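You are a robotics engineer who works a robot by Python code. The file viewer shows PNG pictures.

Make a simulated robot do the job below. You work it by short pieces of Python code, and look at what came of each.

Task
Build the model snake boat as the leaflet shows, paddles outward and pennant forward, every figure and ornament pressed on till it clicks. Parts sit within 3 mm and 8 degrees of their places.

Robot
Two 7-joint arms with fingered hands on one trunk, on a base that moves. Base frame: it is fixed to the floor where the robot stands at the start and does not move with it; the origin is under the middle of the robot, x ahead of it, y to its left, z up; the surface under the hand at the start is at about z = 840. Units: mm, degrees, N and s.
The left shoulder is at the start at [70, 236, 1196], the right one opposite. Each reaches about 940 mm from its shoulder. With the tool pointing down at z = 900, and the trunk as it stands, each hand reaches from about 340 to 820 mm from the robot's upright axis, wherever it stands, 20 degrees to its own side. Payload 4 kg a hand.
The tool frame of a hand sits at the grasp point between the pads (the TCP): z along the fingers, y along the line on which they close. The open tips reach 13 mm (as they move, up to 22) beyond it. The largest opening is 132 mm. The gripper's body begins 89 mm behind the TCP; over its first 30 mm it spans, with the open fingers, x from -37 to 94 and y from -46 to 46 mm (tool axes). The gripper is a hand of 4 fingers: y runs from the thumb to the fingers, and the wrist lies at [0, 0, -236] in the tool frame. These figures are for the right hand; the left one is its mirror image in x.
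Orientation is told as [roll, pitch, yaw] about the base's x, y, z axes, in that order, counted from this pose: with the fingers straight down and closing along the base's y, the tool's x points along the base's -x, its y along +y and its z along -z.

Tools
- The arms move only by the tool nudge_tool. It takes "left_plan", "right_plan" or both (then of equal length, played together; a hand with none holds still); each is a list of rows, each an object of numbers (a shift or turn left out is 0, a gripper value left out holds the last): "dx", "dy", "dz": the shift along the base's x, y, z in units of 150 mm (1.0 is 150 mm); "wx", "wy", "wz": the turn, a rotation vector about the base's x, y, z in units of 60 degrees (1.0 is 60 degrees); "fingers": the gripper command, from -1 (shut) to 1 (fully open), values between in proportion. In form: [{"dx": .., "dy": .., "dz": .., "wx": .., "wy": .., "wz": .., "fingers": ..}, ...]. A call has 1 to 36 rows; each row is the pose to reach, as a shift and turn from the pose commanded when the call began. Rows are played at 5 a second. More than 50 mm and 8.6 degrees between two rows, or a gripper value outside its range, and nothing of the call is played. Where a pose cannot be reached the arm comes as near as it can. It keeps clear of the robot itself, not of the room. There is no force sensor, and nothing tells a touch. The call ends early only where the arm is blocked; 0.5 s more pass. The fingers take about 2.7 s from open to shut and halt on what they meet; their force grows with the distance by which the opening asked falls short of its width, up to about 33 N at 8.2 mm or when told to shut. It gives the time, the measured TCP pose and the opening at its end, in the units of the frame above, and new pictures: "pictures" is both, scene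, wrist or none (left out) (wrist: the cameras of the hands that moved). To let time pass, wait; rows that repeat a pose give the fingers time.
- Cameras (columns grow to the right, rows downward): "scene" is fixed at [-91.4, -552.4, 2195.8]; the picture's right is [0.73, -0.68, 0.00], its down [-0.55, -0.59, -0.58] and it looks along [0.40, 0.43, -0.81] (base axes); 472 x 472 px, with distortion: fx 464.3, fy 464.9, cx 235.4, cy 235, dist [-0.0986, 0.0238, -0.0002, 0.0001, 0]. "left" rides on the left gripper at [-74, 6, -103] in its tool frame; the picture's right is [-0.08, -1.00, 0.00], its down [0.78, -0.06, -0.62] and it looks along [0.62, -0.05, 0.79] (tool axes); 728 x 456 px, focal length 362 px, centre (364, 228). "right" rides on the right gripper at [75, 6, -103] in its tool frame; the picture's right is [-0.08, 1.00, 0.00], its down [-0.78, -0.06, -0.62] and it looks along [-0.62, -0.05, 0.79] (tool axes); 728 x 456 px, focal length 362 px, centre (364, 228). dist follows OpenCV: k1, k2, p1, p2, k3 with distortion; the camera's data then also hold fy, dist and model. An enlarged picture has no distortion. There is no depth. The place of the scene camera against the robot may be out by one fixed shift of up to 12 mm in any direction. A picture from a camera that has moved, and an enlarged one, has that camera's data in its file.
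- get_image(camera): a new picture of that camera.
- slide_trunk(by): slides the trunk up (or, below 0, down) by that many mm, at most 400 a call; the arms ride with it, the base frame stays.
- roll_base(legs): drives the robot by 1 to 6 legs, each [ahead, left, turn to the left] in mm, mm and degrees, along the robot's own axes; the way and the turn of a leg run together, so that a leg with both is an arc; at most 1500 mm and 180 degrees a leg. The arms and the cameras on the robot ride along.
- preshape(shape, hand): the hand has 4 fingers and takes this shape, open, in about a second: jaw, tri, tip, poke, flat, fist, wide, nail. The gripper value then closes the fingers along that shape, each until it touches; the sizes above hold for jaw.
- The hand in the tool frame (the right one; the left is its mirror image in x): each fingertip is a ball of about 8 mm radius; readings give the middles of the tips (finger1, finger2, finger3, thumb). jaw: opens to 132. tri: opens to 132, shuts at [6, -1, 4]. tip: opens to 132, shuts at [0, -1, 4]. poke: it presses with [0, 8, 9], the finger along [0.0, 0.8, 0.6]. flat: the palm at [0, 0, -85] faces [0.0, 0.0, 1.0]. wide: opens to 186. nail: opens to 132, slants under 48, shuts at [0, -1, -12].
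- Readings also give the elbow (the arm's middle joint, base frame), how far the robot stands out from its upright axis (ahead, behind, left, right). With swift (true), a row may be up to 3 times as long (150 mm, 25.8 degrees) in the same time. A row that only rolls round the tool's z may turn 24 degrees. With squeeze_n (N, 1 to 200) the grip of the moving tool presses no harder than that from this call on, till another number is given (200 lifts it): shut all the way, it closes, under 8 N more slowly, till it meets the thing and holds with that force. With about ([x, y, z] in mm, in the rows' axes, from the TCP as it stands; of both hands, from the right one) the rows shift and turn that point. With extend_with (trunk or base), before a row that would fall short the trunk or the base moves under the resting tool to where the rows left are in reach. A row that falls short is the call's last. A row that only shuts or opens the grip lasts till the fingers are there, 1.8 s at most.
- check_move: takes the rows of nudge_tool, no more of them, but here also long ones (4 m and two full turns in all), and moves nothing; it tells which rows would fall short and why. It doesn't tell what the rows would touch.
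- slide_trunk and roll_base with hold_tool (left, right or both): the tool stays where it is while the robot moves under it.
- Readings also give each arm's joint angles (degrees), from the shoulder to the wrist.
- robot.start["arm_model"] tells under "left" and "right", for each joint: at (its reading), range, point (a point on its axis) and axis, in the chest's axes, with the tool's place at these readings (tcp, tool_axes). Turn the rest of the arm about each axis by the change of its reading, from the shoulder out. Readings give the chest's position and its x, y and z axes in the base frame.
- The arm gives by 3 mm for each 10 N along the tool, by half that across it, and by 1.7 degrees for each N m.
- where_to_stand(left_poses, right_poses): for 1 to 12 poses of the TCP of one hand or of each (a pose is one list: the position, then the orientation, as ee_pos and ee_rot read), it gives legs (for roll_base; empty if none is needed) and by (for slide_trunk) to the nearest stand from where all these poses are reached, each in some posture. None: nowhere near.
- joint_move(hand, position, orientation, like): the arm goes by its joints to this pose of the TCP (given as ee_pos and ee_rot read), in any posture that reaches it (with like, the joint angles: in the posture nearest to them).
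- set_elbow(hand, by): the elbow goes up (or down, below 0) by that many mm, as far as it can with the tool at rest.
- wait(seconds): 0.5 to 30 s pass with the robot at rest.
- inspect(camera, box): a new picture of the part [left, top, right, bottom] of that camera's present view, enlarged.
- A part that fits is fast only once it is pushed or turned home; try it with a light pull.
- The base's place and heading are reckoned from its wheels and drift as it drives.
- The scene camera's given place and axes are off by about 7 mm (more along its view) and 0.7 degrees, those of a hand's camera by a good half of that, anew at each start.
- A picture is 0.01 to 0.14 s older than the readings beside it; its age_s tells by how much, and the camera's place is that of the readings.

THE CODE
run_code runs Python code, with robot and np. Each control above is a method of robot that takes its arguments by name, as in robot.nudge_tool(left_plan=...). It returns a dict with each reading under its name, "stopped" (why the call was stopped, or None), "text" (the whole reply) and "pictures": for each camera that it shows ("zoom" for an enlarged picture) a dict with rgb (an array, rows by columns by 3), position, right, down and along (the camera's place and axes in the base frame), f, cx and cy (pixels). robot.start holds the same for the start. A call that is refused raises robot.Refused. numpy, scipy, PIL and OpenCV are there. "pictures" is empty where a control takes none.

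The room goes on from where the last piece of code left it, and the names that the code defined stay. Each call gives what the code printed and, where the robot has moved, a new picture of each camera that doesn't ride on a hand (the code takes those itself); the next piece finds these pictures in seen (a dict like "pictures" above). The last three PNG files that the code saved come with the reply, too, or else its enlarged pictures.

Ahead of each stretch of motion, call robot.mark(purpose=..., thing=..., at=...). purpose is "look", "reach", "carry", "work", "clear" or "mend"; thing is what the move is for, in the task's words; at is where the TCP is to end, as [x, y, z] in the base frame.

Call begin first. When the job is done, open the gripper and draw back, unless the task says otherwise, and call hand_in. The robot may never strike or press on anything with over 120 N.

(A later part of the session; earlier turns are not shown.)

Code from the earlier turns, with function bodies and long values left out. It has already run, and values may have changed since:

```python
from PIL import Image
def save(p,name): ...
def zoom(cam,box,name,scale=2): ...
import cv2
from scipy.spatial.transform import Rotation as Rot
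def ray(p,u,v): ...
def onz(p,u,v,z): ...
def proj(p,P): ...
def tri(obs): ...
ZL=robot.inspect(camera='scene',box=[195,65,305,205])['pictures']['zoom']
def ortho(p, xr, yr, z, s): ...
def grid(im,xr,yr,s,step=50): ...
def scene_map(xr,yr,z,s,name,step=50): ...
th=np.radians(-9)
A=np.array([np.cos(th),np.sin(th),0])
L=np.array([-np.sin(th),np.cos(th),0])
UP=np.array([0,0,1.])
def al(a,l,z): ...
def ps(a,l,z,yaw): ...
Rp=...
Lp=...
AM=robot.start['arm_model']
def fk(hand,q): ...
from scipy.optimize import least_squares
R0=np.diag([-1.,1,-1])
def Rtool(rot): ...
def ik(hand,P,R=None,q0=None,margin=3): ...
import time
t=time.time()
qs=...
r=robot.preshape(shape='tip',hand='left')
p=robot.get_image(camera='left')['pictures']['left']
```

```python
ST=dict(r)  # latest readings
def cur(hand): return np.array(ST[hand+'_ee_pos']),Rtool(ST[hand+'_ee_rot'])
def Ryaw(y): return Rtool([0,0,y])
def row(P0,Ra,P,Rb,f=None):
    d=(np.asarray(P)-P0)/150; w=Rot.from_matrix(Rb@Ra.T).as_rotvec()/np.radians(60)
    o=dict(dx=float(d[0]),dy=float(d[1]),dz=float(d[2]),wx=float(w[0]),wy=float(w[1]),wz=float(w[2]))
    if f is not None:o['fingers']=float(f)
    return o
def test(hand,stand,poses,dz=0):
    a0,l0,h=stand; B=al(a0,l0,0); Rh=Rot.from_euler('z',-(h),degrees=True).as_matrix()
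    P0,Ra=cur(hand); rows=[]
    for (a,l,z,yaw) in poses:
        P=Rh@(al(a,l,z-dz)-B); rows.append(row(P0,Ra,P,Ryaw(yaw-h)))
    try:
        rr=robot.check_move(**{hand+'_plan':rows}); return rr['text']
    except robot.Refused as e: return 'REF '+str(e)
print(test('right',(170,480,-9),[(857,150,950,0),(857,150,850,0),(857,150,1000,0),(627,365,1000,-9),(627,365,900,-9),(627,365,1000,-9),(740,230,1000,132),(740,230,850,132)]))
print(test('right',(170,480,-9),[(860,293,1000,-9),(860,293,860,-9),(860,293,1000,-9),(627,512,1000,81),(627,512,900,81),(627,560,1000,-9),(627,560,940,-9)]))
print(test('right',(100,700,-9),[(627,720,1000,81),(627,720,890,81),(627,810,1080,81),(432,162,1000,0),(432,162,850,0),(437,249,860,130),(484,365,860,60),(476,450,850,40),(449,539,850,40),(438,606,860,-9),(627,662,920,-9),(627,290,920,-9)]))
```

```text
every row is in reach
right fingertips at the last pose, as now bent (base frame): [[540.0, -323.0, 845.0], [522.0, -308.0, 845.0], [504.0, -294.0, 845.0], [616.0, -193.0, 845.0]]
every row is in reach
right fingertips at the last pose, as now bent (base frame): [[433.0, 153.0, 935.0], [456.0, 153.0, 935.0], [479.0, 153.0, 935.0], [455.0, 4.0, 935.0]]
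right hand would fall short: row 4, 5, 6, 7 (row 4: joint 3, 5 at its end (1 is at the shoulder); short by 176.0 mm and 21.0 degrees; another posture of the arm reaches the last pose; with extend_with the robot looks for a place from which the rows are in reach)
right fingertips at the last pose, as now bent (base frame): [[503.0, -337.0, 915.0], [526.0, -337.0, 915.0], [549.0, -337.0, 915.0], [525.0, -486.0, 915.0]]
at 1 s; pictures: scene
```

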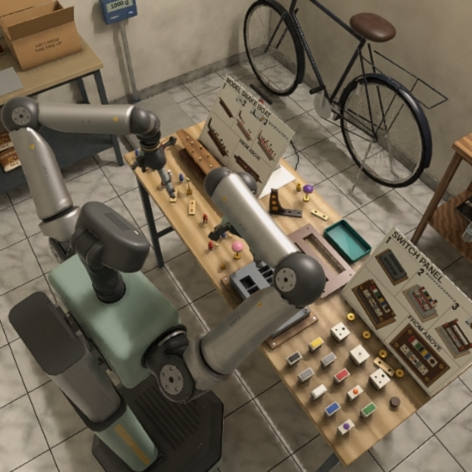

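```python
def t1(hand,stand,poses,dz=0):
    s=test(hand,stand,poses,dz); return s.split('\n')[0][:230]
for stand in [(100,700,-9),(100,660,-9),(100,620,0),(80,600,6)]:
    print(stand)
    print('  stern',t1('right',stand,[(627,720,1000,81),(627,720,890,81),(627,810,1080,81)]))
    for P in [(432,162,850,0),(437,249,860,130),(484,365,860,60),(476,450,850,40),(449,539,850,40),(627,290,920,-9)]:
        print('  ',P,t1('right',stand,[(627,500,1000,-9),P]))
```

```text
(100, 700, -9)
  stern every row is in reach
   (432, 162, 850, 0) right hand would fall short: row 2 (row 2: joint 3, 5 at its end (1 is at the shoulder); short by 105.0 mm and 2.0 degrees; another posture of the arm reaches the last pose; with extend_with the robot looks for a place from which 
   (437, 249, 860, 130) right hand would fall short: row 2 (row 2: joint 3, 5 at its end (1 is at the shoulder); short by 34.0 mm and 13.0 degrees; another posture of the arm reaches the last pose; with extend_with the robot looks for a place from which 
   (484, 365, 860, 60) every row is in reach
   (476, 450, 850, 40) every row is in reach
   (449, 539, 850, 40) every row is in reach
   (627, 290, 920, -9) every row is in reach
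(100, 660, -9)
  stern right hand would fall short: row 3 (row 3: the arm would meet the robot's body; short by 39.0 mm and 0.0 degrees; the last pose is in reach with the trunk moved by 50.0 mm; with extend_with the robot looks for a place from which t
   (432, 162, 850, 0) right hand would fall short: row 2 (row 2: joint 3, 5 at its end (1 is at the shoulder); short by 73.0 mm and 2.0 degrees; another posture of the arm reaches the last pose; with extend_with the robot looks for a place from which t
   (437, 249, 860, 130) every row is in reach
   (484, 365, 860, 60) every row is in reach
   (476, 450, 850, 40) every row is in reach
   (449, 539, 850, 40) every row is in reach
   (627, 290, 920, -9) every row is in reach
(100, 620, 0)
  stern every row is in reach
   (432, 162, 850, 0) right hand would fall short: row 2 (row 2: joint 3, 5 at its end (1 is at the shoulder); short by 159.0 mm and 3.0 degrees; another posture of the arm reaches the last pose; with extend_with the robot looks for a place from which 
   (437, 249, 860, 130) right hand would fall short: row 2 (row 2: joint 3, 5 at its end (1 is at the shoulder); short by 73.0 mm and 29.0 degrees; another posture of the arm reaches the last pose; with extend_with the robot looks for a place from which 
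   (484, 365, 860, 60) every row is in reach
   (476, 450, 850, 40) every row is in reach
   (449, 539, 850, 40) every row is in reach
   (627, 290, 920, -9) every row is in reach
(80, 600, 6)
  stern every row is in reach
   (432, 162, 850, 0) right hand would fall short: row 2 (row 2: joint 3, 5 at its end (1 is at the shoulder); short by 194.0 mm and 4.0 degrees; another posture of the arm reaches the last pose; with extend_with the robot looks for a place from which 
   (437, 249, 860, 130) right hand would fall short: row 2 (row 2: joint 3, 5 at its end (1 is at the shoulder); short by 106.0 mm and 42.0 degrees; another posture of the arm reaches the last pose; with extend_with the robot looks for a place from which
   (484, 365, 860, 60) every row is in reach
   (476, 450, 850, 40) every row is in reach
   (449, 539, 850, 40) every row is in reach
   (627, 290, 920, -9) every row is in reach
at 1 s; pictures: scene
```

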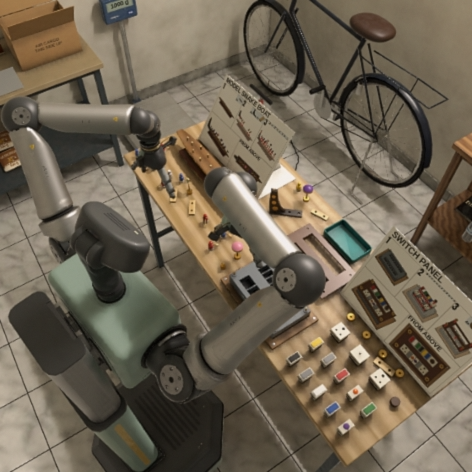

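```python
S0=robot.start['pictures']['scene']
def toal(P): return np.array([P@A,P@L,P[2]]).round(1)
Zg=zoom('scene',[120,170,230,280],'z1.png')
# leaflet
bl=onz(ZL,65,249,840); br=onz(ZL,262,452,840); print(toal(bl),toal(br),np.linalg.norm(bl-br))
e=(br-bl)/np.linalg.norm(br-bl)
d=ray(ZL,158,33); t=((bl-ZL['position'])@e)/(d@e); print(toal(ZL['position']+t*d))
d=ray(ZL,385,230); t=((br-ZL['position'])@e)/(d@e); print(toal(ZL['position']+t*d))
print(toal(onz(S0,161,267,0)))
```

```text
z1.png 4.26 times; it has an f, cx and cy of its own (472, 472, 3) {'position': array([ -91.4, -552.4, 2195.8]), 'right': array([ 0.7328, -0.6805,  0.    ]), 'down': array([-0.5519, -0.5944, -0.5849]), 'along': array([ 0.398 ,  0.4286, -0.8111]), 'f': 1976.4, 'cx': 495.0, 'cy': 278.9, 'age_s': 0.092}
[695.3 760.5 840. ] [707.4 344.1 840. ] 416.646168366032
[ 845.   764.9 1097.2]
[ 856.2  348.4 1096.7]
[412.3 803.5   0. ]
at 1 s; pictures: z1.png
```

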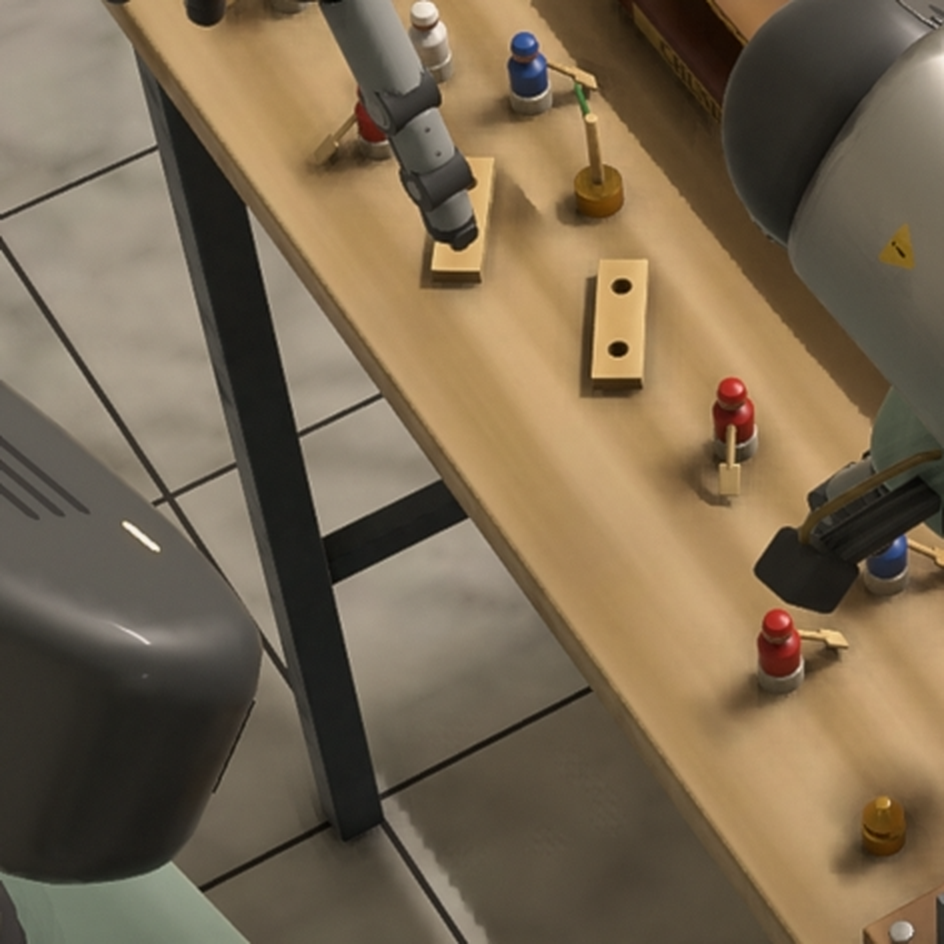

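```python
robot.mark(purpose='reach',thing='bench and stern (stand in front of the boat)',at=[640,335,1160])
r=robot.roll_base(legs=[[212,460,-9]]); ST=dict(r); print(r['text'])
PL1=robot.get_image(camera='left')['pictures']['left']; save(PL1,'l.png')
PR1=robot.get_image(camera='right')['pictures']['right']; save(PR1,'r.png')
```

```text
time_s: 4.3
left_ee_pos: [709.5, 712.5, 1101.9]
left_ee_rot: [-0.3, 0.1, -8.5]
left_width: 131.8
left_shape: tip
left_fingertips: [[-23.2, 102.3, -11.5], [-0.8, 74.2, 4.9], [23.7, 102.2, -11.7], [-0.4, -75.5, 3.6]]
left_joint angles: [-6.5, 141.7, 17.3, 121.1, -61.3, 44.9, -125.3]
left_elbow: [440.4, 853.7, 1470.0]
right_ee_pos: [640.6, 326.1, 1158.9]
right_ee_rot: [-0.2, 0.2, -8.6]
right_width: 131.8
right_shape: jaw
right_fingertips: [[22.9, 74.1, 4.6], [0.0, 74.7, 4.3], [-22.7, 74.2, 4.8], [-0.7, -75.4, 3.6]]
right_joint angles: [139.3, 19.8, -98.5, 108.5, -83.7, 46.6, 87.8]
right_elbow: [482.7, 69.3, 1449.5]
trunk travel left (down, up): [-675.0, 265.0]
robot x, y, heading: [242.9, 436.7, -8.6]
stands out: [519.0, 288.0, 528.0, 384.0]
chest position: [247.4, 436.7, 1196.3]
chest axes: [[0.9887, -0.1501, -0.0031], [0.1501, 0.9887, -0.0016], [0.0033, 0.0012, 1.0]]
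at 4 s; pictures: scene, l.png, r.png
```

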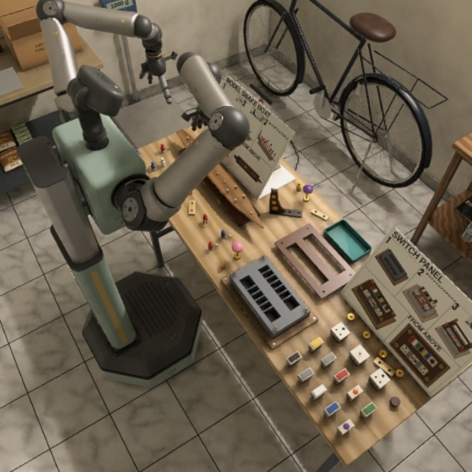

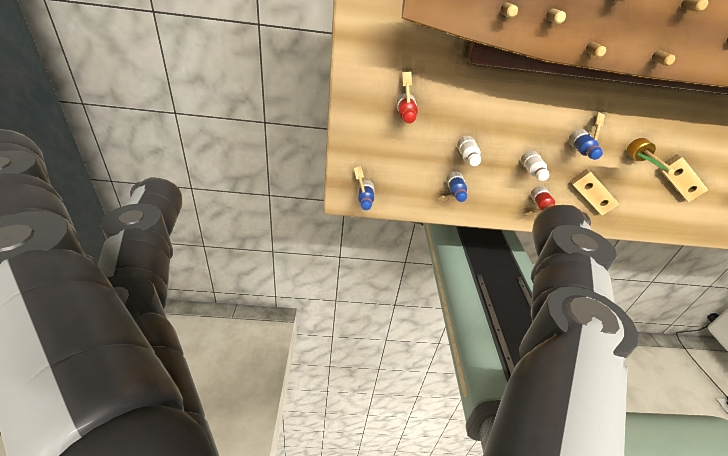

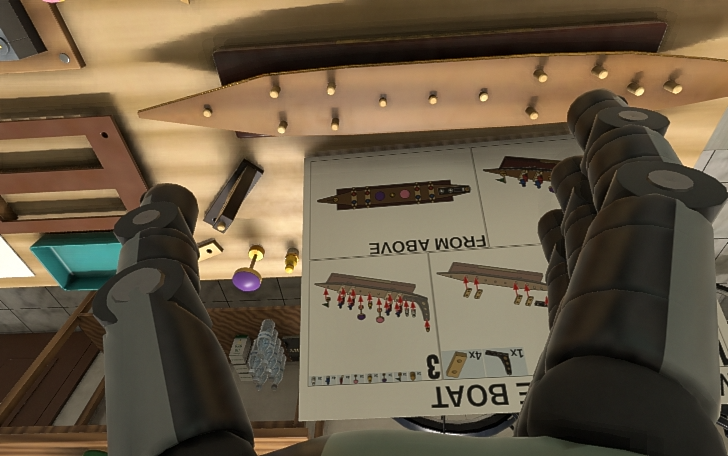

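```python
M2=scene_map((200,900),(-900,-100),840,1.7,'map.png')
M3=scene_map((350,1000),(-100,800),840,1.7,'map2.png')
zoom('right',[310,160,480,240],'z1.png')
```

```text
z1.png 4.28 times; it has an f, cx and cy of its own (456, 728, 3) {'position': array([ 568.6,  343.3, 1261.9]), 'right': array([ 0.2275,  0.9738, -0.0044]), 'down': array([ 0.7694, -0.1769,  0.6138]), 'along': array([ 0.5969, -0.143 , -0.7895]), 'f': 1548.7, 'cx': 231.2, 'cy': 347.9, 'age_s': 0.087}
at 4 s; pictures: map.png, map2.png, z1.png
```

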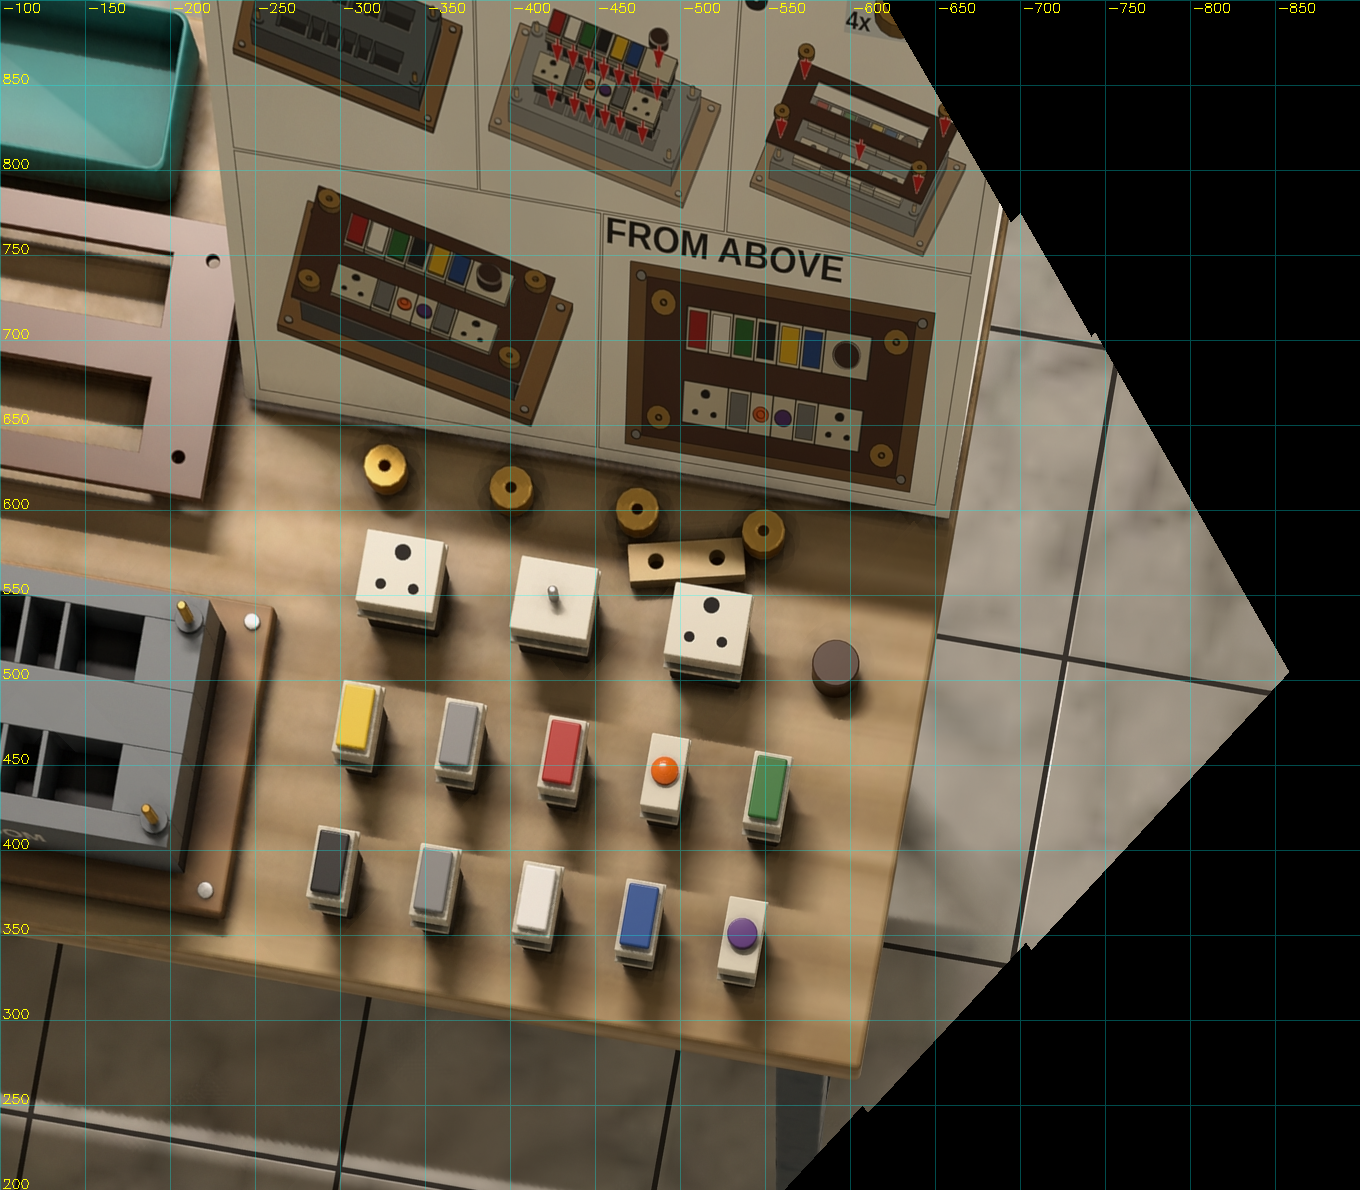

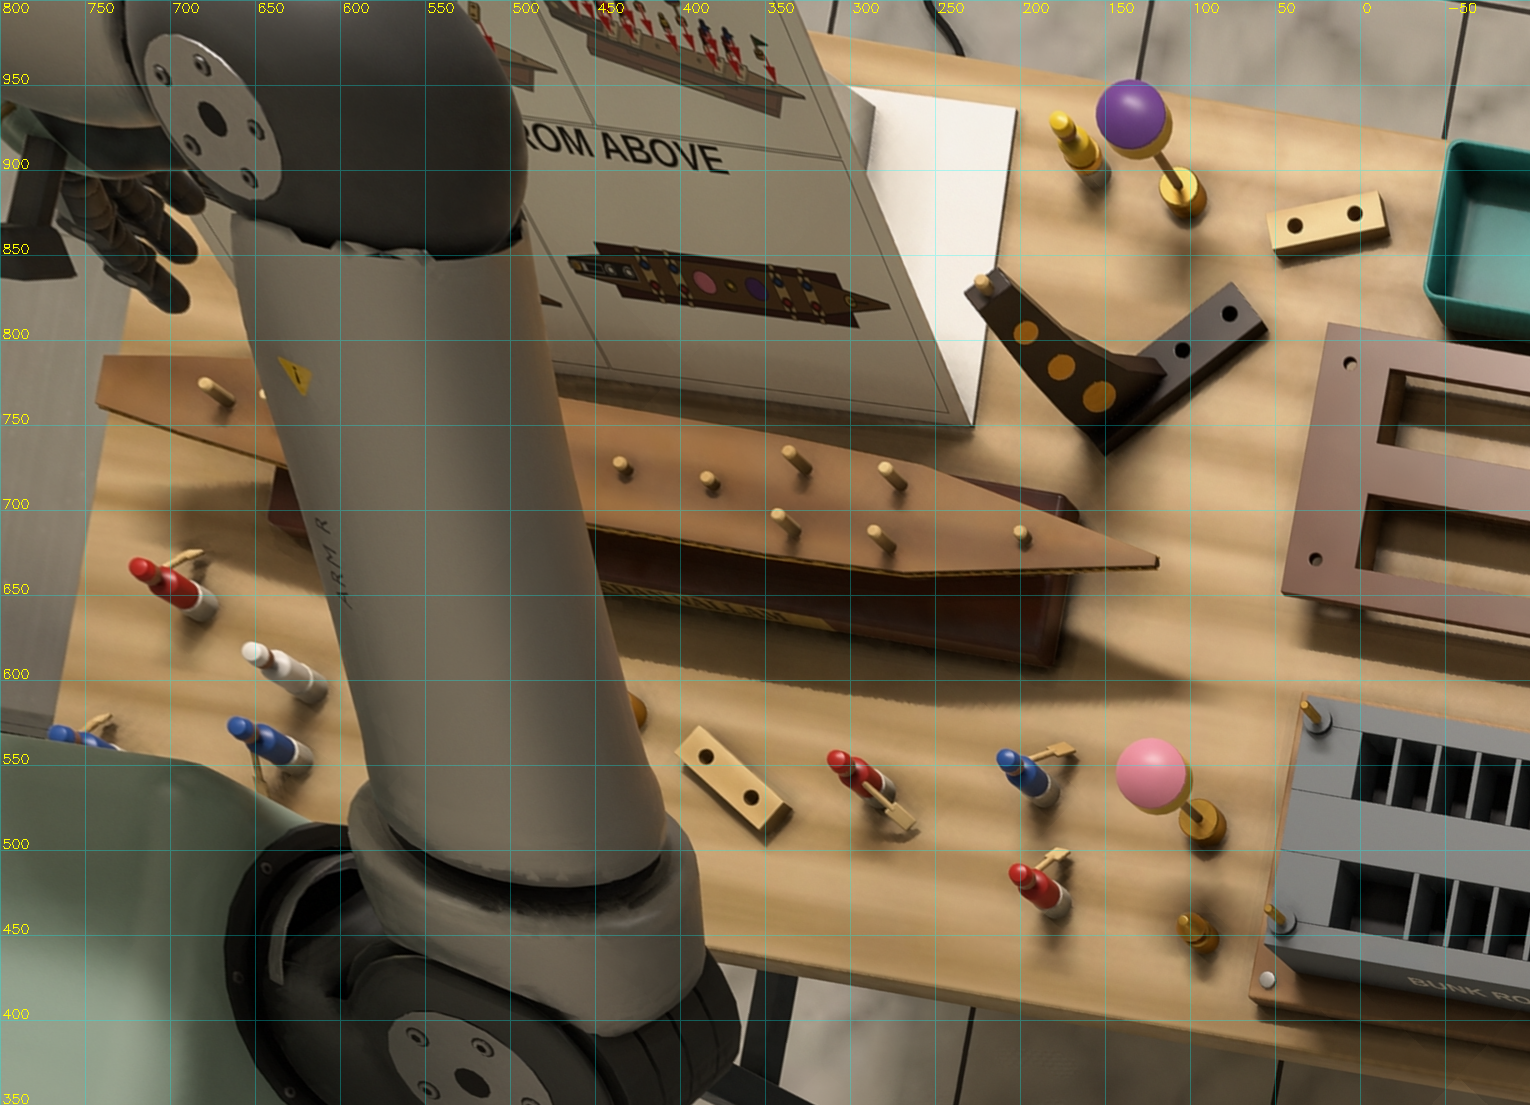

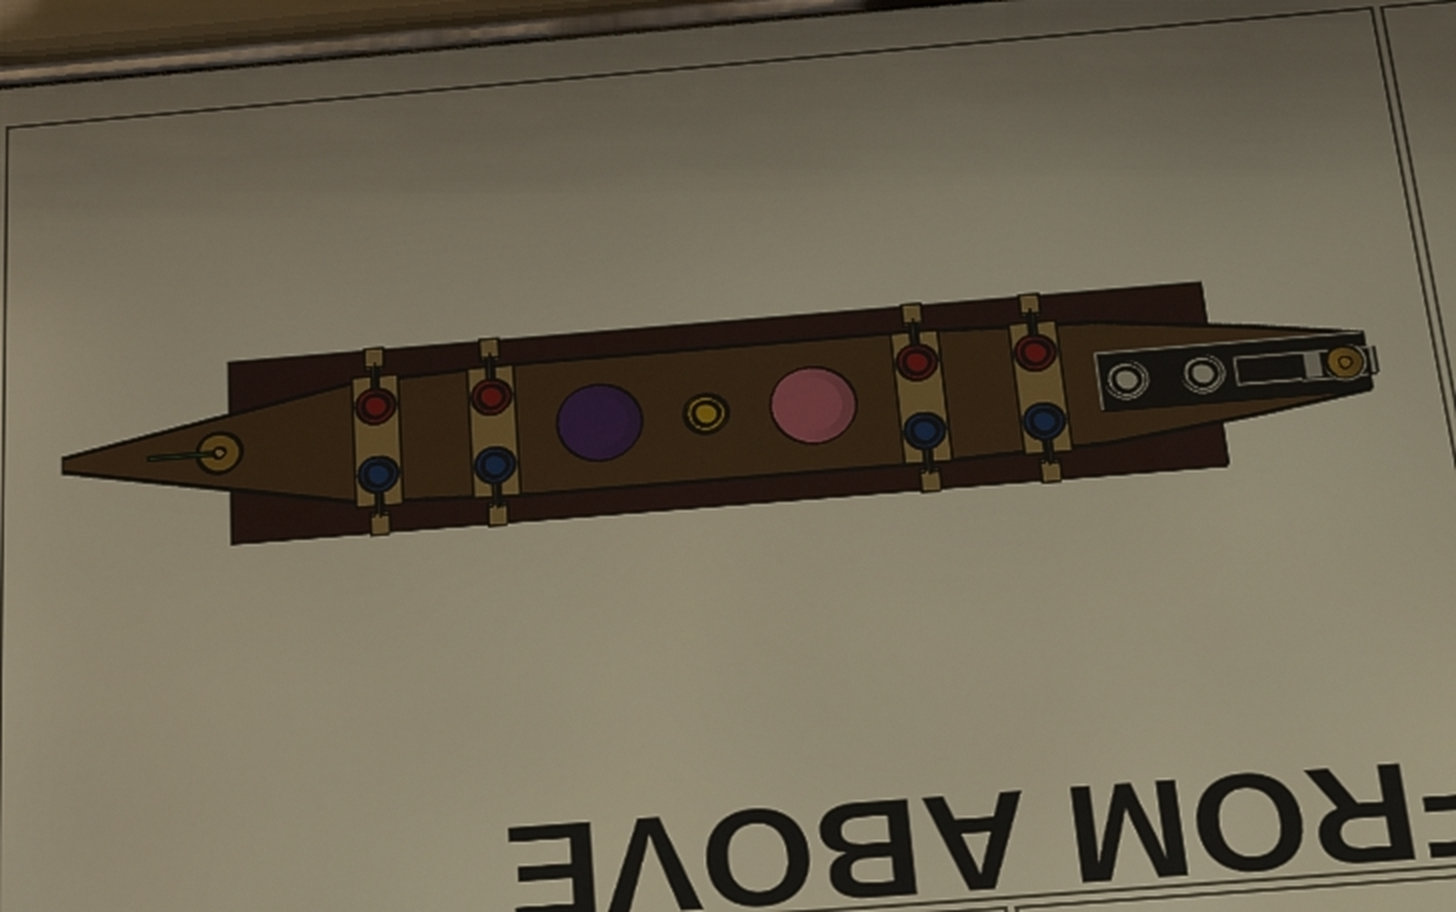

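```python
def test(hand,stand,poses,dz=0):
    a0,l0,h=stand; B=al(a0,l0,0); bx,by,bh=ST['robot x, y, heading']
    Rh=Rot.from_euler('z',bh-h,degrees=True).as_matrix()
    P0,Ra=cur(hand); rows=[]
    for (a,l,z,yaw) in poses:
        P=Rh@(al(a,l,z-dz)-B)+[bx,by,0]; rows.append(row(P0,Ra,P,Ryaw(yaw-h+bh)))
    try:
        rr=robot.check_move(**{hand+'_plan':rows}); return rr['text']
    except robot.Refused as e: return 'REF '+str(e)
for stand in [(165,260,-9),(165,200,-9),(130,230,-9)]:
    print(stand)
    print('  R bench4',t1('right',stand,[(627,100,1050,-9),(642,-408,1000,0),(642,-408,850,0),(642,-408,1000,0),(627,365,1000,0),(627,365,890,0)]))
    print('  R singer',t1('right',stand,[(860,293,950,-9),(860,293,860,-9)]))
    print('  L singer',t1('left',stand,[(627,500,1050,90),(860,293,950,90),(860,293,860,90)]))
    for P in [(432,162,850,90),(495,169,900,90),(437,249,860,90),(484,365,860,90),(476,450,850,90),(449,539,850,90),(438,606,860,90),(418,815,860,90),(627,810,1050,90)]:
        print('  L',P,t1('left',stand,[(627,500,1050,90),P])[:140])
```

```text
(165, 260, -9)
  R bench4 right hand would fall short: row 2, 3, 4, 5 (row 2: joint 3, 5 at its end (1 is at the shoulder); short by 207.0 mm and 3.0 degrees; another posture of the arm reaches the last pose; with extend_with the robot looks for a place fr
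  R singer right hand would fall short: row 1, 2 (row 1: joint 3 at its end (1 is at the shoulder); short by 23.0 mm and 0.0 degrees; another posture of the arm reaches the last pose; with extend_with the robot looks for a place from which t
  L singer left hand would fall short: row 2, 3 (row 2: joint 2, 5 at its end (1 is at the shoulder); short by 233.0 mm and 0.0 degrees; another posture of the arm reaches the last pose; with extend_with the robot looks for a place from whic
  L (432, 162, 850, 90) left hand would fall short: row 2 (row 2: joint 1, 2, 5 at its end (1 is at the shoulder); short by 276.0 mm and 0.0 degrees; another postur
  L (495, 169, 900, 90) left hand would fall short: row 2 (row 2: joint 1, 2, 5 at its end (1 is at the shoulder); short by 243.0 mm and 0.0 degrees; the last pose 
  L (437, 249, 860, 90) left hand would fall short: row 2 (row 2: joint 1, 2 at its end (1 is at the shoulder); short by 185.0 mm and 0.0 degrees; another posture o
  L (484, 365, 860, 90) left hand would fall short: row 2 (row 2: joint 1, 2 at its end (1 is at the shoulder); short by 54.0 mm and 0.0 degrees; another posture of
  L (476, 450, 850, 90) left hand would fall short: row 2 (row 2: joint 1, 4 at its end (1 is at the shoulder); short by 43.0 mm and 0.0 degrees; the last pose is i
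  L (449, 539, 850, 90) left hand would fall short: row 2 (row 2: joint 1, 4, 5 at its end (1 is at the shoulder); short by 88.0 mm and 0.0 degrees; the last pose i
  L (438, 606, 860, 90) left hand would fall short: row 2 (row 2: joint 4 at its end (1 is at the shoulder); short by 95.0 mm and 0.0 degrees; the last pose is in r
  L (418, 815, 860, 90) every row is in reach
  L (627, 810, 1050, 90) every row is in reach
(165, 200, -9)
  R bench4 right hand would fall short: row 2, 3, 4, 5 (row 2: joint 3, 5 at its end (1 is at the shoulder); short by 135.0 mm and 3.0 degrees; another posture of the arm reaches the last pose; with extend_with the robot looks for a place fr
  R singer right hand would fall short: row 1, 2 (row 1: the arm would meet the robot's body; short by 66.0 mm and 0.0 degrees; no clear posture reaches the last pose from here; it does with the base 100.0 mm ahead and 0.0 to the left; it do
  L singer left hand would fall short: row 2, 3 (row 2: joint 2, 5 at its end (1 is at the shoulder); short by 183.0 mm and 0.0 degrees; another posture of the arm reaches the last pose; with extend_with the robot looks for a place from whic
  L (432, 162, 850, 90) left hand would fall short: row 2 (row 2: joint 1, 2 at its end (1 is at the shoulder); short by 202.0 mm and 0.0 degrees; another posture o
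  L (495, 169, 900, 90) left hand would fall short: row 2 (row 2: joint 1, 2 at its end (1 is at the shoulder); short by 170.0 mm and 0.0 degrees; another posture o
  L (437, 249, 860, 90) left hand would fall short: row 2 (row 2: joint 1, 2, 4 at its end (1 is at the shoulder); short by 113.0 mm and 0.0 degrees; another postur
  L (484, 365, 860, 90) left hand would fall short: row 2 (row 2: joint 1, 4 at its end (1 is at the shoulder); short by 12.0 mm and 0.0 degrees; another posture of
  L (476, 450, 850, 90) left hand would fall short: row 2 (row 2: joint 1, 4 at its end (1 is at the shoulder); short by 44.0 mm and 0.0 degrees; the last pose is i
  L (449, 539, 850, 90) left hand would fall short: row 2 (row 2: joint 4, 5 at its end (1 is at the shoulder); short by 54.0 mm and 0.0 degrees; the last pose is i
  L (438, 606, 860, 90) every row is in reach
  L (418, 815, 860, 90) every row is in reach
  L (627, 810, 1050, 90) every row is in reach
(130, 230, -9)
  R bench4 right hand would fall short: row 2, 4 (row 2: joint 3, 5 at its end (1 is at the shoulder); short by 46.0 mm and 1.0 degrees; another posture of the arm reaches the last pose; with extend_with the robot looks for a place from whic
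  R singer right hand would fall short: row 1, 2 (row 1: the arm would meet the robot's body; short by 78.0 mm and 0.0 degrees; no clear posture reaches the last pose from here; it does with the base 100.0 mm ahead and 0.0 to the left; it do
  L singer left hand would fall short: row 2, 3 (row 2: joint 2, 5 at its end (1 is at the shoulder); short by 235.0 mm and 1.0 degrees; another posture of the arm reaches the last pose; with extend_with the robot looks for a place from whic
  L (432, 162, 850, 90) left hand would fall short: row 2 (row 2: joint 1, 2 at its end (1 is at the shoulder); short by 243.0 mm and 0.0 degrees; the last pose is 
  L (495, 169, 900, 90) left hand would fall short: row 2 (row 2: joint 1, 2, 5 at its end (1 is at the shoulder); short by 216.0 mm and 0.0 degrees; the last pose 
  L (437, 249, 860, 90) left hand would fall short: row 2 (row 2: joint 1, 2 at its end (1 is at the shoulder); short by 147.0 mm and 0.0 degrees; another posture o
  L (484, 365, 860, 90) left hand would fall short: row 2 (row 2: joint 1, 2 at its end (1 is at the shoulder); short by 17.0 mm and 0.0 degrees; another posture of
  L (476, 450, 850, 90) every row is in reach
  L (449, 539, 850, 90) every row is in reach
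  L (438, 606, 860, 90) every row is in reach
  L (418, 815, 860, 90) every row is in reach
  L (627, 810, 1050, 90) every row is in reach
at 4 s; pictures: scene
```

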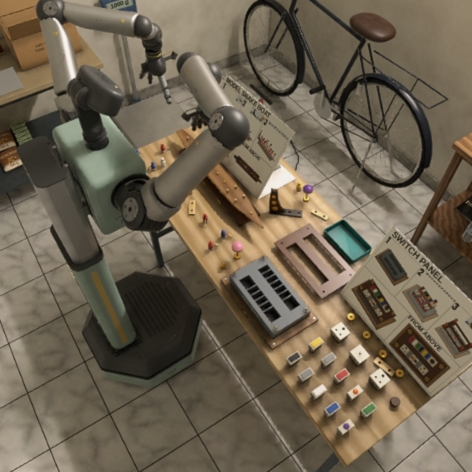

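```python
zoom('right',[250,70,371,146],'z1.png',1.6)
zoom('right',[180,150,330,300],'z2.png',1.6)
zoom('left',[340,60,620,230],'z3.png',2)
```

```text
z1.png 6.00 times; it has an f, cx and cy of its own (456, 728, 3) {'position': array([ 568.6,  343.3, 1261.9]), 'right': array([ 0.2275,  0.9738, -0.0044]), 'down': array([ 0.7694, -0.1769,  0.6138]), 'along': array([ 0.5969, -0.143 , -0.7895]), 'f': 2169.9, 'cx': 685.0, 'cy': 948.0, 'age_s': 0.087}
z2.png 3.04 times; it has an f, cx and cy of its own (456, 728, 3) {'position': array([ 568.6,  343.3, 1261.9]), 'right': array([ 0.2275,  0.9738, -0.0044]), 'down': array([ 0.7694, -0.1769,  0.6138]), 'along': array([ 0.5969, -0.143 , -0.7895]), 'f': 1099.4, 'cx': 695.4, 'cy': 237.1, 'age_s': 0.087}
z3.png 2.60 times; it has an f, cx and cy of its own (456, 728, 3) {'position': array([ 783.5,  706.4, 1204.6]), 'right': array([-0.0727, -0.9974,  0.001 ]), 'down': array([-0.7834,  0.0577,  0.6188]), 'along': array([-0.6173,  0.0443, -0.7855]), 'f': 940.3, 'cx': 62.4, 'cy': 443.8, 'age_s': 0.078}
at 4 s; pictures: z1.png, z2.png, z3.png
```

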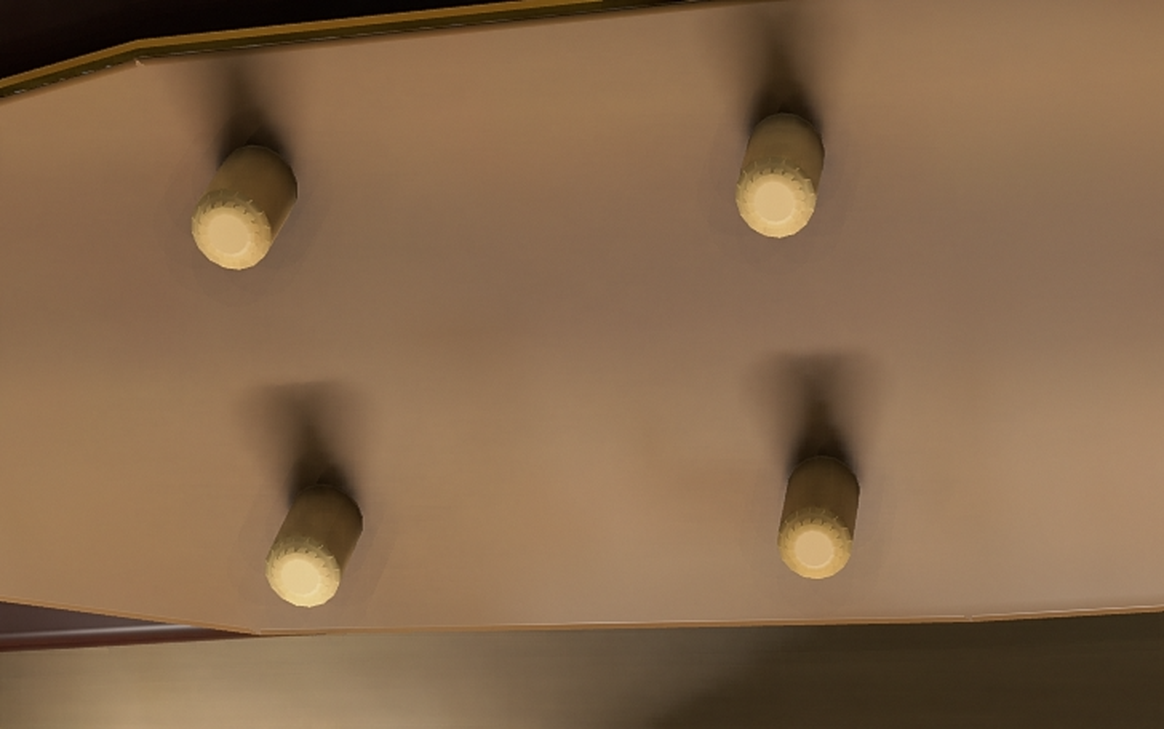

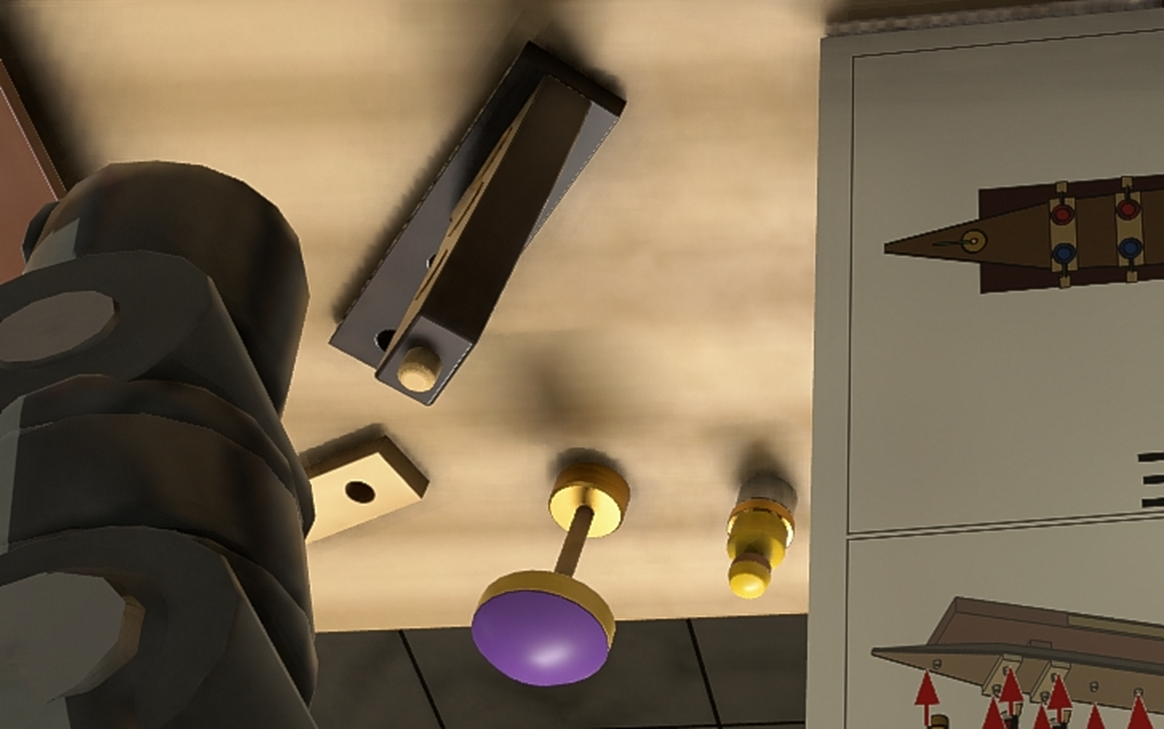

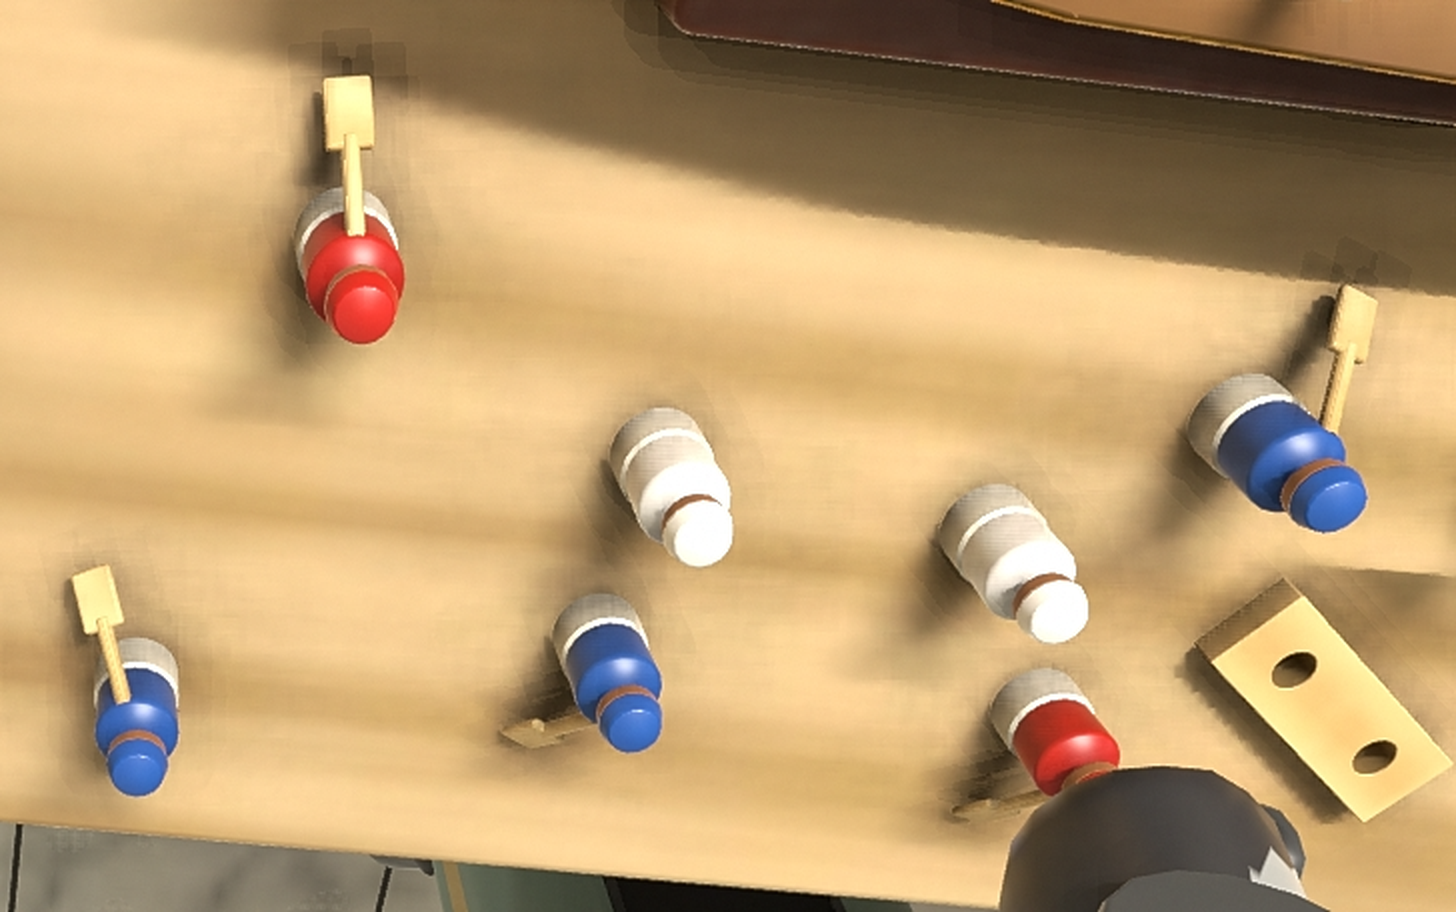

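```python
VIEWS={}
CAL={'right':np.zeros(6),'left':np.zeros(6)}   # camera-frame correction: rotvec(rad), shift(mm)
def snap(hand,name,k=4):
    full=robot.get_image(camera=hand)['pictures'][hand]
    W,H=728*k,456*k; big=np.zeros((H,W,3),np.uint8); f=full['f']*k; cx=364.*k; cy=228.*k
    w,h=728//k,456//k
    for i in range(k):
        for j in range(k):
            p=robot.inspect(camera=hand,box=[i*w,j*h,(i+1)*w,(j+1)*h])['pictures']['zoom']
            ox=int(round(cx-p['cx']));oy=int(round(cy-p['cy']))
            assert abs(p['f']-f)<1 and ox==i*728 and oy==j*456,(p['f'],f,ox,oy)
            big[oy:oy+456,ox:ox+728]=p['rgb']; f=p['f']
    Rc=np.stack([full['right'],full['down'],full['along']],1); U,_,Vt=np.linalg.svd(Rc); Rc=U@Vt
    P,R=cur(hand)
    VIEWS[name]=dict(hand=hand,rgb=big,f=f,cx=cx-0.5,cy=cy-0.5,Rc=Rc,Pc=np.array(full['position']),P=P,R=R,small=full['rgb'],tips=ST[hand+'_fingertips'],stand=STAND)
    return VIEWS[name]
def cam(v,cal=None):
    if isinstance(v,str): v=VIEWS[v]
    c=CAL[v['hand']] if cal is None else cal
    Rc=v['Rc']@Rot.from_rotvec(c[:3]).as_matrix(); Pc=v['Pc']+v['Rc']@c[3:]
    return dict(rgb=v['rgb'],position=Pc,right=Rc[:,0],down=Rc[:,1],along=Rc[:,2],f=v['f'],cx=v['cx'],cy=v['cy'])
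STAND=1
from scipy.interpolate import CubicSpline,PchipInterpolator
CMD={}
def sync(hand): CMD[hand]=cur(hand)
def fw(w): return float(np.clip(w/132*2-1,-1,1))
def yaw_of(R): return Rot.from_matrix(R@R0.T).as_euler('xyz',degrees=True)[2]
def plan(hand,pts,dyaw=0,Rend=None,width=None,vmax=42,yawspan=(0,1),wspan=None,ease=True,wmax=8.0):
    """pts: via points, the last is the goal. dyaw: turn about z. Rend: exact end orientation"""
    P0,Ra=CMD[hand]; Q=np.array([P0]+[np.array(p,float) for p in pts])
    s=np.r_[0,np.cumsum(np.maximum(np.linalg.norm(np.diff(Q,axis=0),axis=1),1e-3))]; sp=PchipInterpolator(s/s[-1],Q)
    Rz=lambda a:Rot.from_euler('z',a,degrees=True).as_matrix()
    res=np.zeros(3) if Rend is None else Rot.from_matrix(Rend@(Rz(dyaw)@Ra).T).as_rotvec()
    for n in range(1,120):
        t=np.arange(1,n+1)/n
        if ease and n>2:
            a=min(0.5,2.5/n); vv=1/(1-a)
            u=np.where(t<a,vv*t*t/(2*a),np.where(t>1-a,1-vv*(1-t)**2/(2*a),vv*(t-a/2)))
        else: u=t
        Ps=sp(u); g=np.clip((u-yawspan[0])/(yawspan[1]-yawspan[0]),0,1)
        Rs=[Rot.from_rotvec(res*x).as_matrix()@Rz(dyaw*x)@Ra for x in g]
        dp=np.linalg.norm(np.diff(np.vstack([P0,Ps]),axis=0),axis=1).max()
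        dr=max(np.degrees(Rot.from_matrix(b@a_.T).magnitude()) for a_,b in zip([Ra]+Rs[:-1],Rs))
        if dp<=vmax and dr<=wmax: break
    rows=[row(P0,Ra,P,R,None if (width is None or (wspan is not None and x<wspan)) else fw(width)) for P,R,x in zip(Ps,Rs,u)]
    return rows,Ps,Rs
def upd(r):
    global ST
    ST.update({k:v for k,v in r.items() if k not in('pictures','text')})
def rep(hand,r=None):
    P,R=cur(hand)
    print(hand,'t',ST['time_s'],'pos',P,'rot',ST[hand+'_ee_rot'],'w',ST[hand+'_width'],'meas-cmd',(P-CMD[hand][0]).round(1),'q',ST[hand+'_joint angles'],'STOP' if ST.get('stopped') else '',ST.get('stopped') or '')
def play(hand,Ps,Rs,fs,check=True,**kw):
    i=0
    while i<len(Ps):
        j=min(len(Ps),i+36); P0,Ra=CMD[hand]
        rows=[row(P0,Ra,P,R,f) for P,R,f in zip(Ps[i:j],Rs[i:j],fs[i:j])]
        if check:
            c=robot.check_move(**{hand+'_plan':rows})['text']
            if not c.startswith('every row'): raise RuntimeError(c)
        r=robot.nudge_tool(**{hand+'_plan':rows},**kw); upd(r); CMD[hand]=(np.array(Ps[j-1]),Rs[j-1])
        if r['stopped']:
            rep(hand); print(r['text']); raise RuntimeError('stopped')
        i=j
    rep(hand); return r
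def go(hand,pts,yaw=None,dyaw=None,Rend=None,check=True,squeeze_n=None,**kw):
    if yaw is not None:
        if dyaw is None: dyaw=(yaw-yaw_of(CMD[hand][1])+180)%360-180
        if Rend is None: Rend=Ryaw(yaw)
    rows,Ps,Rs=plan(hand,pts,dyaw or 0,Rend,**kw)
    ex={} if squeeze_n is None else dict(squeeze_n=squeeze_n)
    return play(hand,Ps,Rs,[x.get('fingers') for x in rows],check,**ex)
sync('left');sync('right')
t=time.time(); v=snap('right','r1'); v=snap('left','l1'); print(time.time()-t)
Image.fromarray(VIEWS['r1']['rgb']).resize((1456,912)).save('r.png')
```

```text
80.23887515068054
at 4 s; pictures: r.png
```

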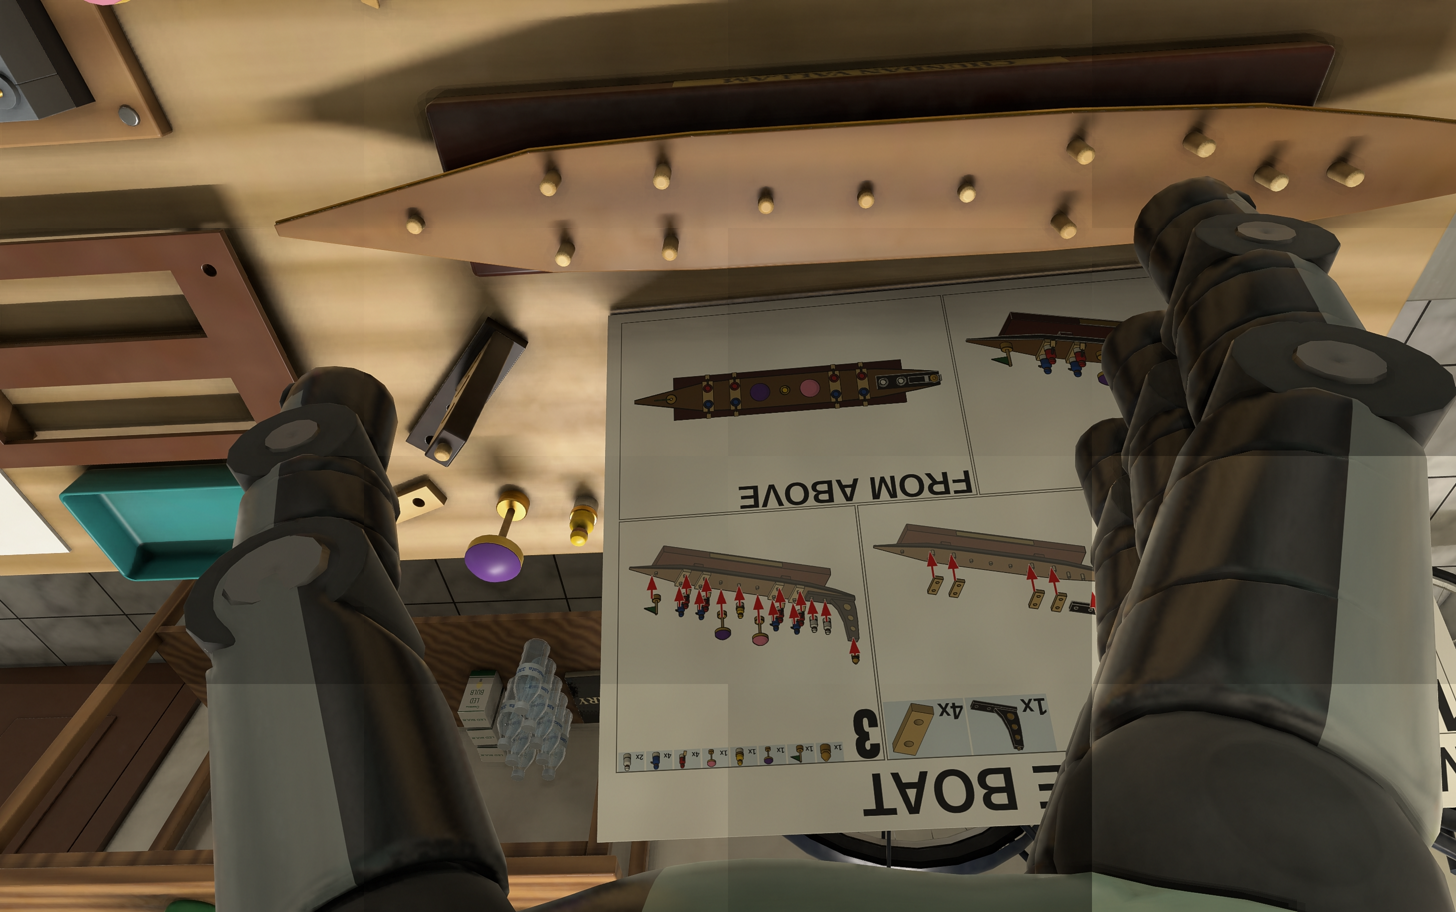

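```python
rows,Ps,Rs=plan('right',[[780,110,1090],[867,12,950]],dyaw=109.6,Rend=Ryaw(101),width=50)
print(len(rows)); print(robot.check_move(right_plan=rows)['text'])
c=cam('r1'); print(onz(c,418*2,502*2,850))
```

```text
17
every row is in reach
right fingertips at the last pose, as now bent (base frame): [[797.0, -26.0, 945.0], [793.0, -4.0, 945.0], [788.0, 19.0, 945.0], [939.0, 24.0, 946.0]]
[870.61277187  28.82100599 850.        ]
at 4 s; pictures: scene
```

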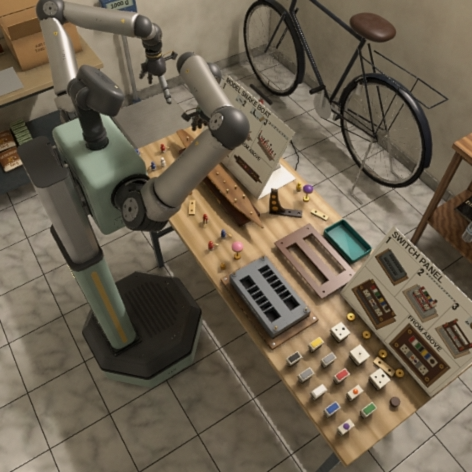

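```python
def snap(hand,name,pts=None,rad=14,k=4):
    full=robot.get_image(camera=hand)['pictures'][hand]
    big=cv2.resize(full['rgb'],(728*k,456*k),interpolation=cv2.INTER_CUBIC); f=361.66*k; cx=364.*k; cy=228.*k
    Rc=np.stack([full['right'],full['down'],full['along']],1); U,_,Vt=np.linalg.svd(Rc); Rc=U@Vt
    P,R=cur(hand)
    v=VIEWS[name]=dict(hand=hand,rgb=big,f=f,cx=cx-0.5,cy=cy-0.5,Rc=Rc,Pc=np.array(full['position']),P=P,R=R,small=full['rgb'],tips=ST[hand+'_fingertips'],stand=STAND,width=ST[hand+'_width'])
    if pts is not None: fill(name,pts,rad)
    return v
def fill(name,pts,rad=14,k=4):
    v=VIEWS[name]; c=cam(v); w,h=182,114; boxes=[]
    if isinstance(pts,str): boxes=[[i*w,j*h] for i in range(4) for j in range(4 if pts=='all' else 3)]
    else:
        need=[]
        for X in pts:
            X=np.array(X,float); d=(X-c['position'])@c['along']
            if d<20: continue
            u,vv=proj(c,X)/k; r_=min(rad*361.66/d,56)
            if 0<u<728 and 0<vv<456: need.append(np.array([u-r_,vv-r_,u+r_,vv+r_]))
        groups=[]
        for b in need:
            for g in groups:
                m=np.r_[np.minimum(g[:2],b[:2]),np.maximum(g[2:],b[2:])]
                if m[2]-m[0]<=w and m[3]-m[1]<=h: g[:]=m; break
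            else: groups.append(b.copy())
        for g in groups:
            boxes.append([int(np.clip((g[0]+g[2]-w)/2,0,728-w)),int(np.clip((g[1]+g[3]-h)/2,0,456-h))])
    for x,y in boxes:
        p=robot.inspect(camera=v['hand'],box=[x,y,x+w,y+h])['pictures']['zoom']
        ox=int(round(364*k-p['cx']));oy=int(round(228*k-p['cy'])); assert abs(p['f']-v['f'])<1 and ox==x*k and oy==y*k,(p['f'],ox,oy,x,y)
        v['rgb'][oy:oy+456,ox:ox+728]=p['rgb']
def show(name,fn='v.png',box=None,w=1456):
    im=VIEWS[name]['rgb']
    if box is not None: im=im[box[1]*4:box[3]*4,box[0]*4:box[2]*4]
    Image.fromarray(im).resize((w,int(w*im.shape[0]/im.shape[1])),Image.LANCZOS).save(fn)
print(VIEWS['r1']['f'],VIEWS['l1']['f'])
robot.mark(purpose='reach',thing='bench',at=[870,11,845])
go('right',[[780,110,1090],[870,11,950]],yaw=101,width=50)
snap('right','r2','all'); show('r2')
print(ST['right_fingertips'])
```

```text
1446.6 1446.6
right t 8.7 pos [868.7   9.8 950.1] rot [0.4, -0.1, 100.6] w 50.3 meas-cmd [-1.3 -1.2  0.1] q [112.8, 21.7, -137.8, 54.3, -70.2, 39.5, -78.8]  
[[23.3, 33.1, 4.8], [0.1, 33.4, 4.0], [-23.2, 33.4, 5.7], [-0.2, -34.7, 3.7]]
at 9 s; pictures: scene, v.png
```

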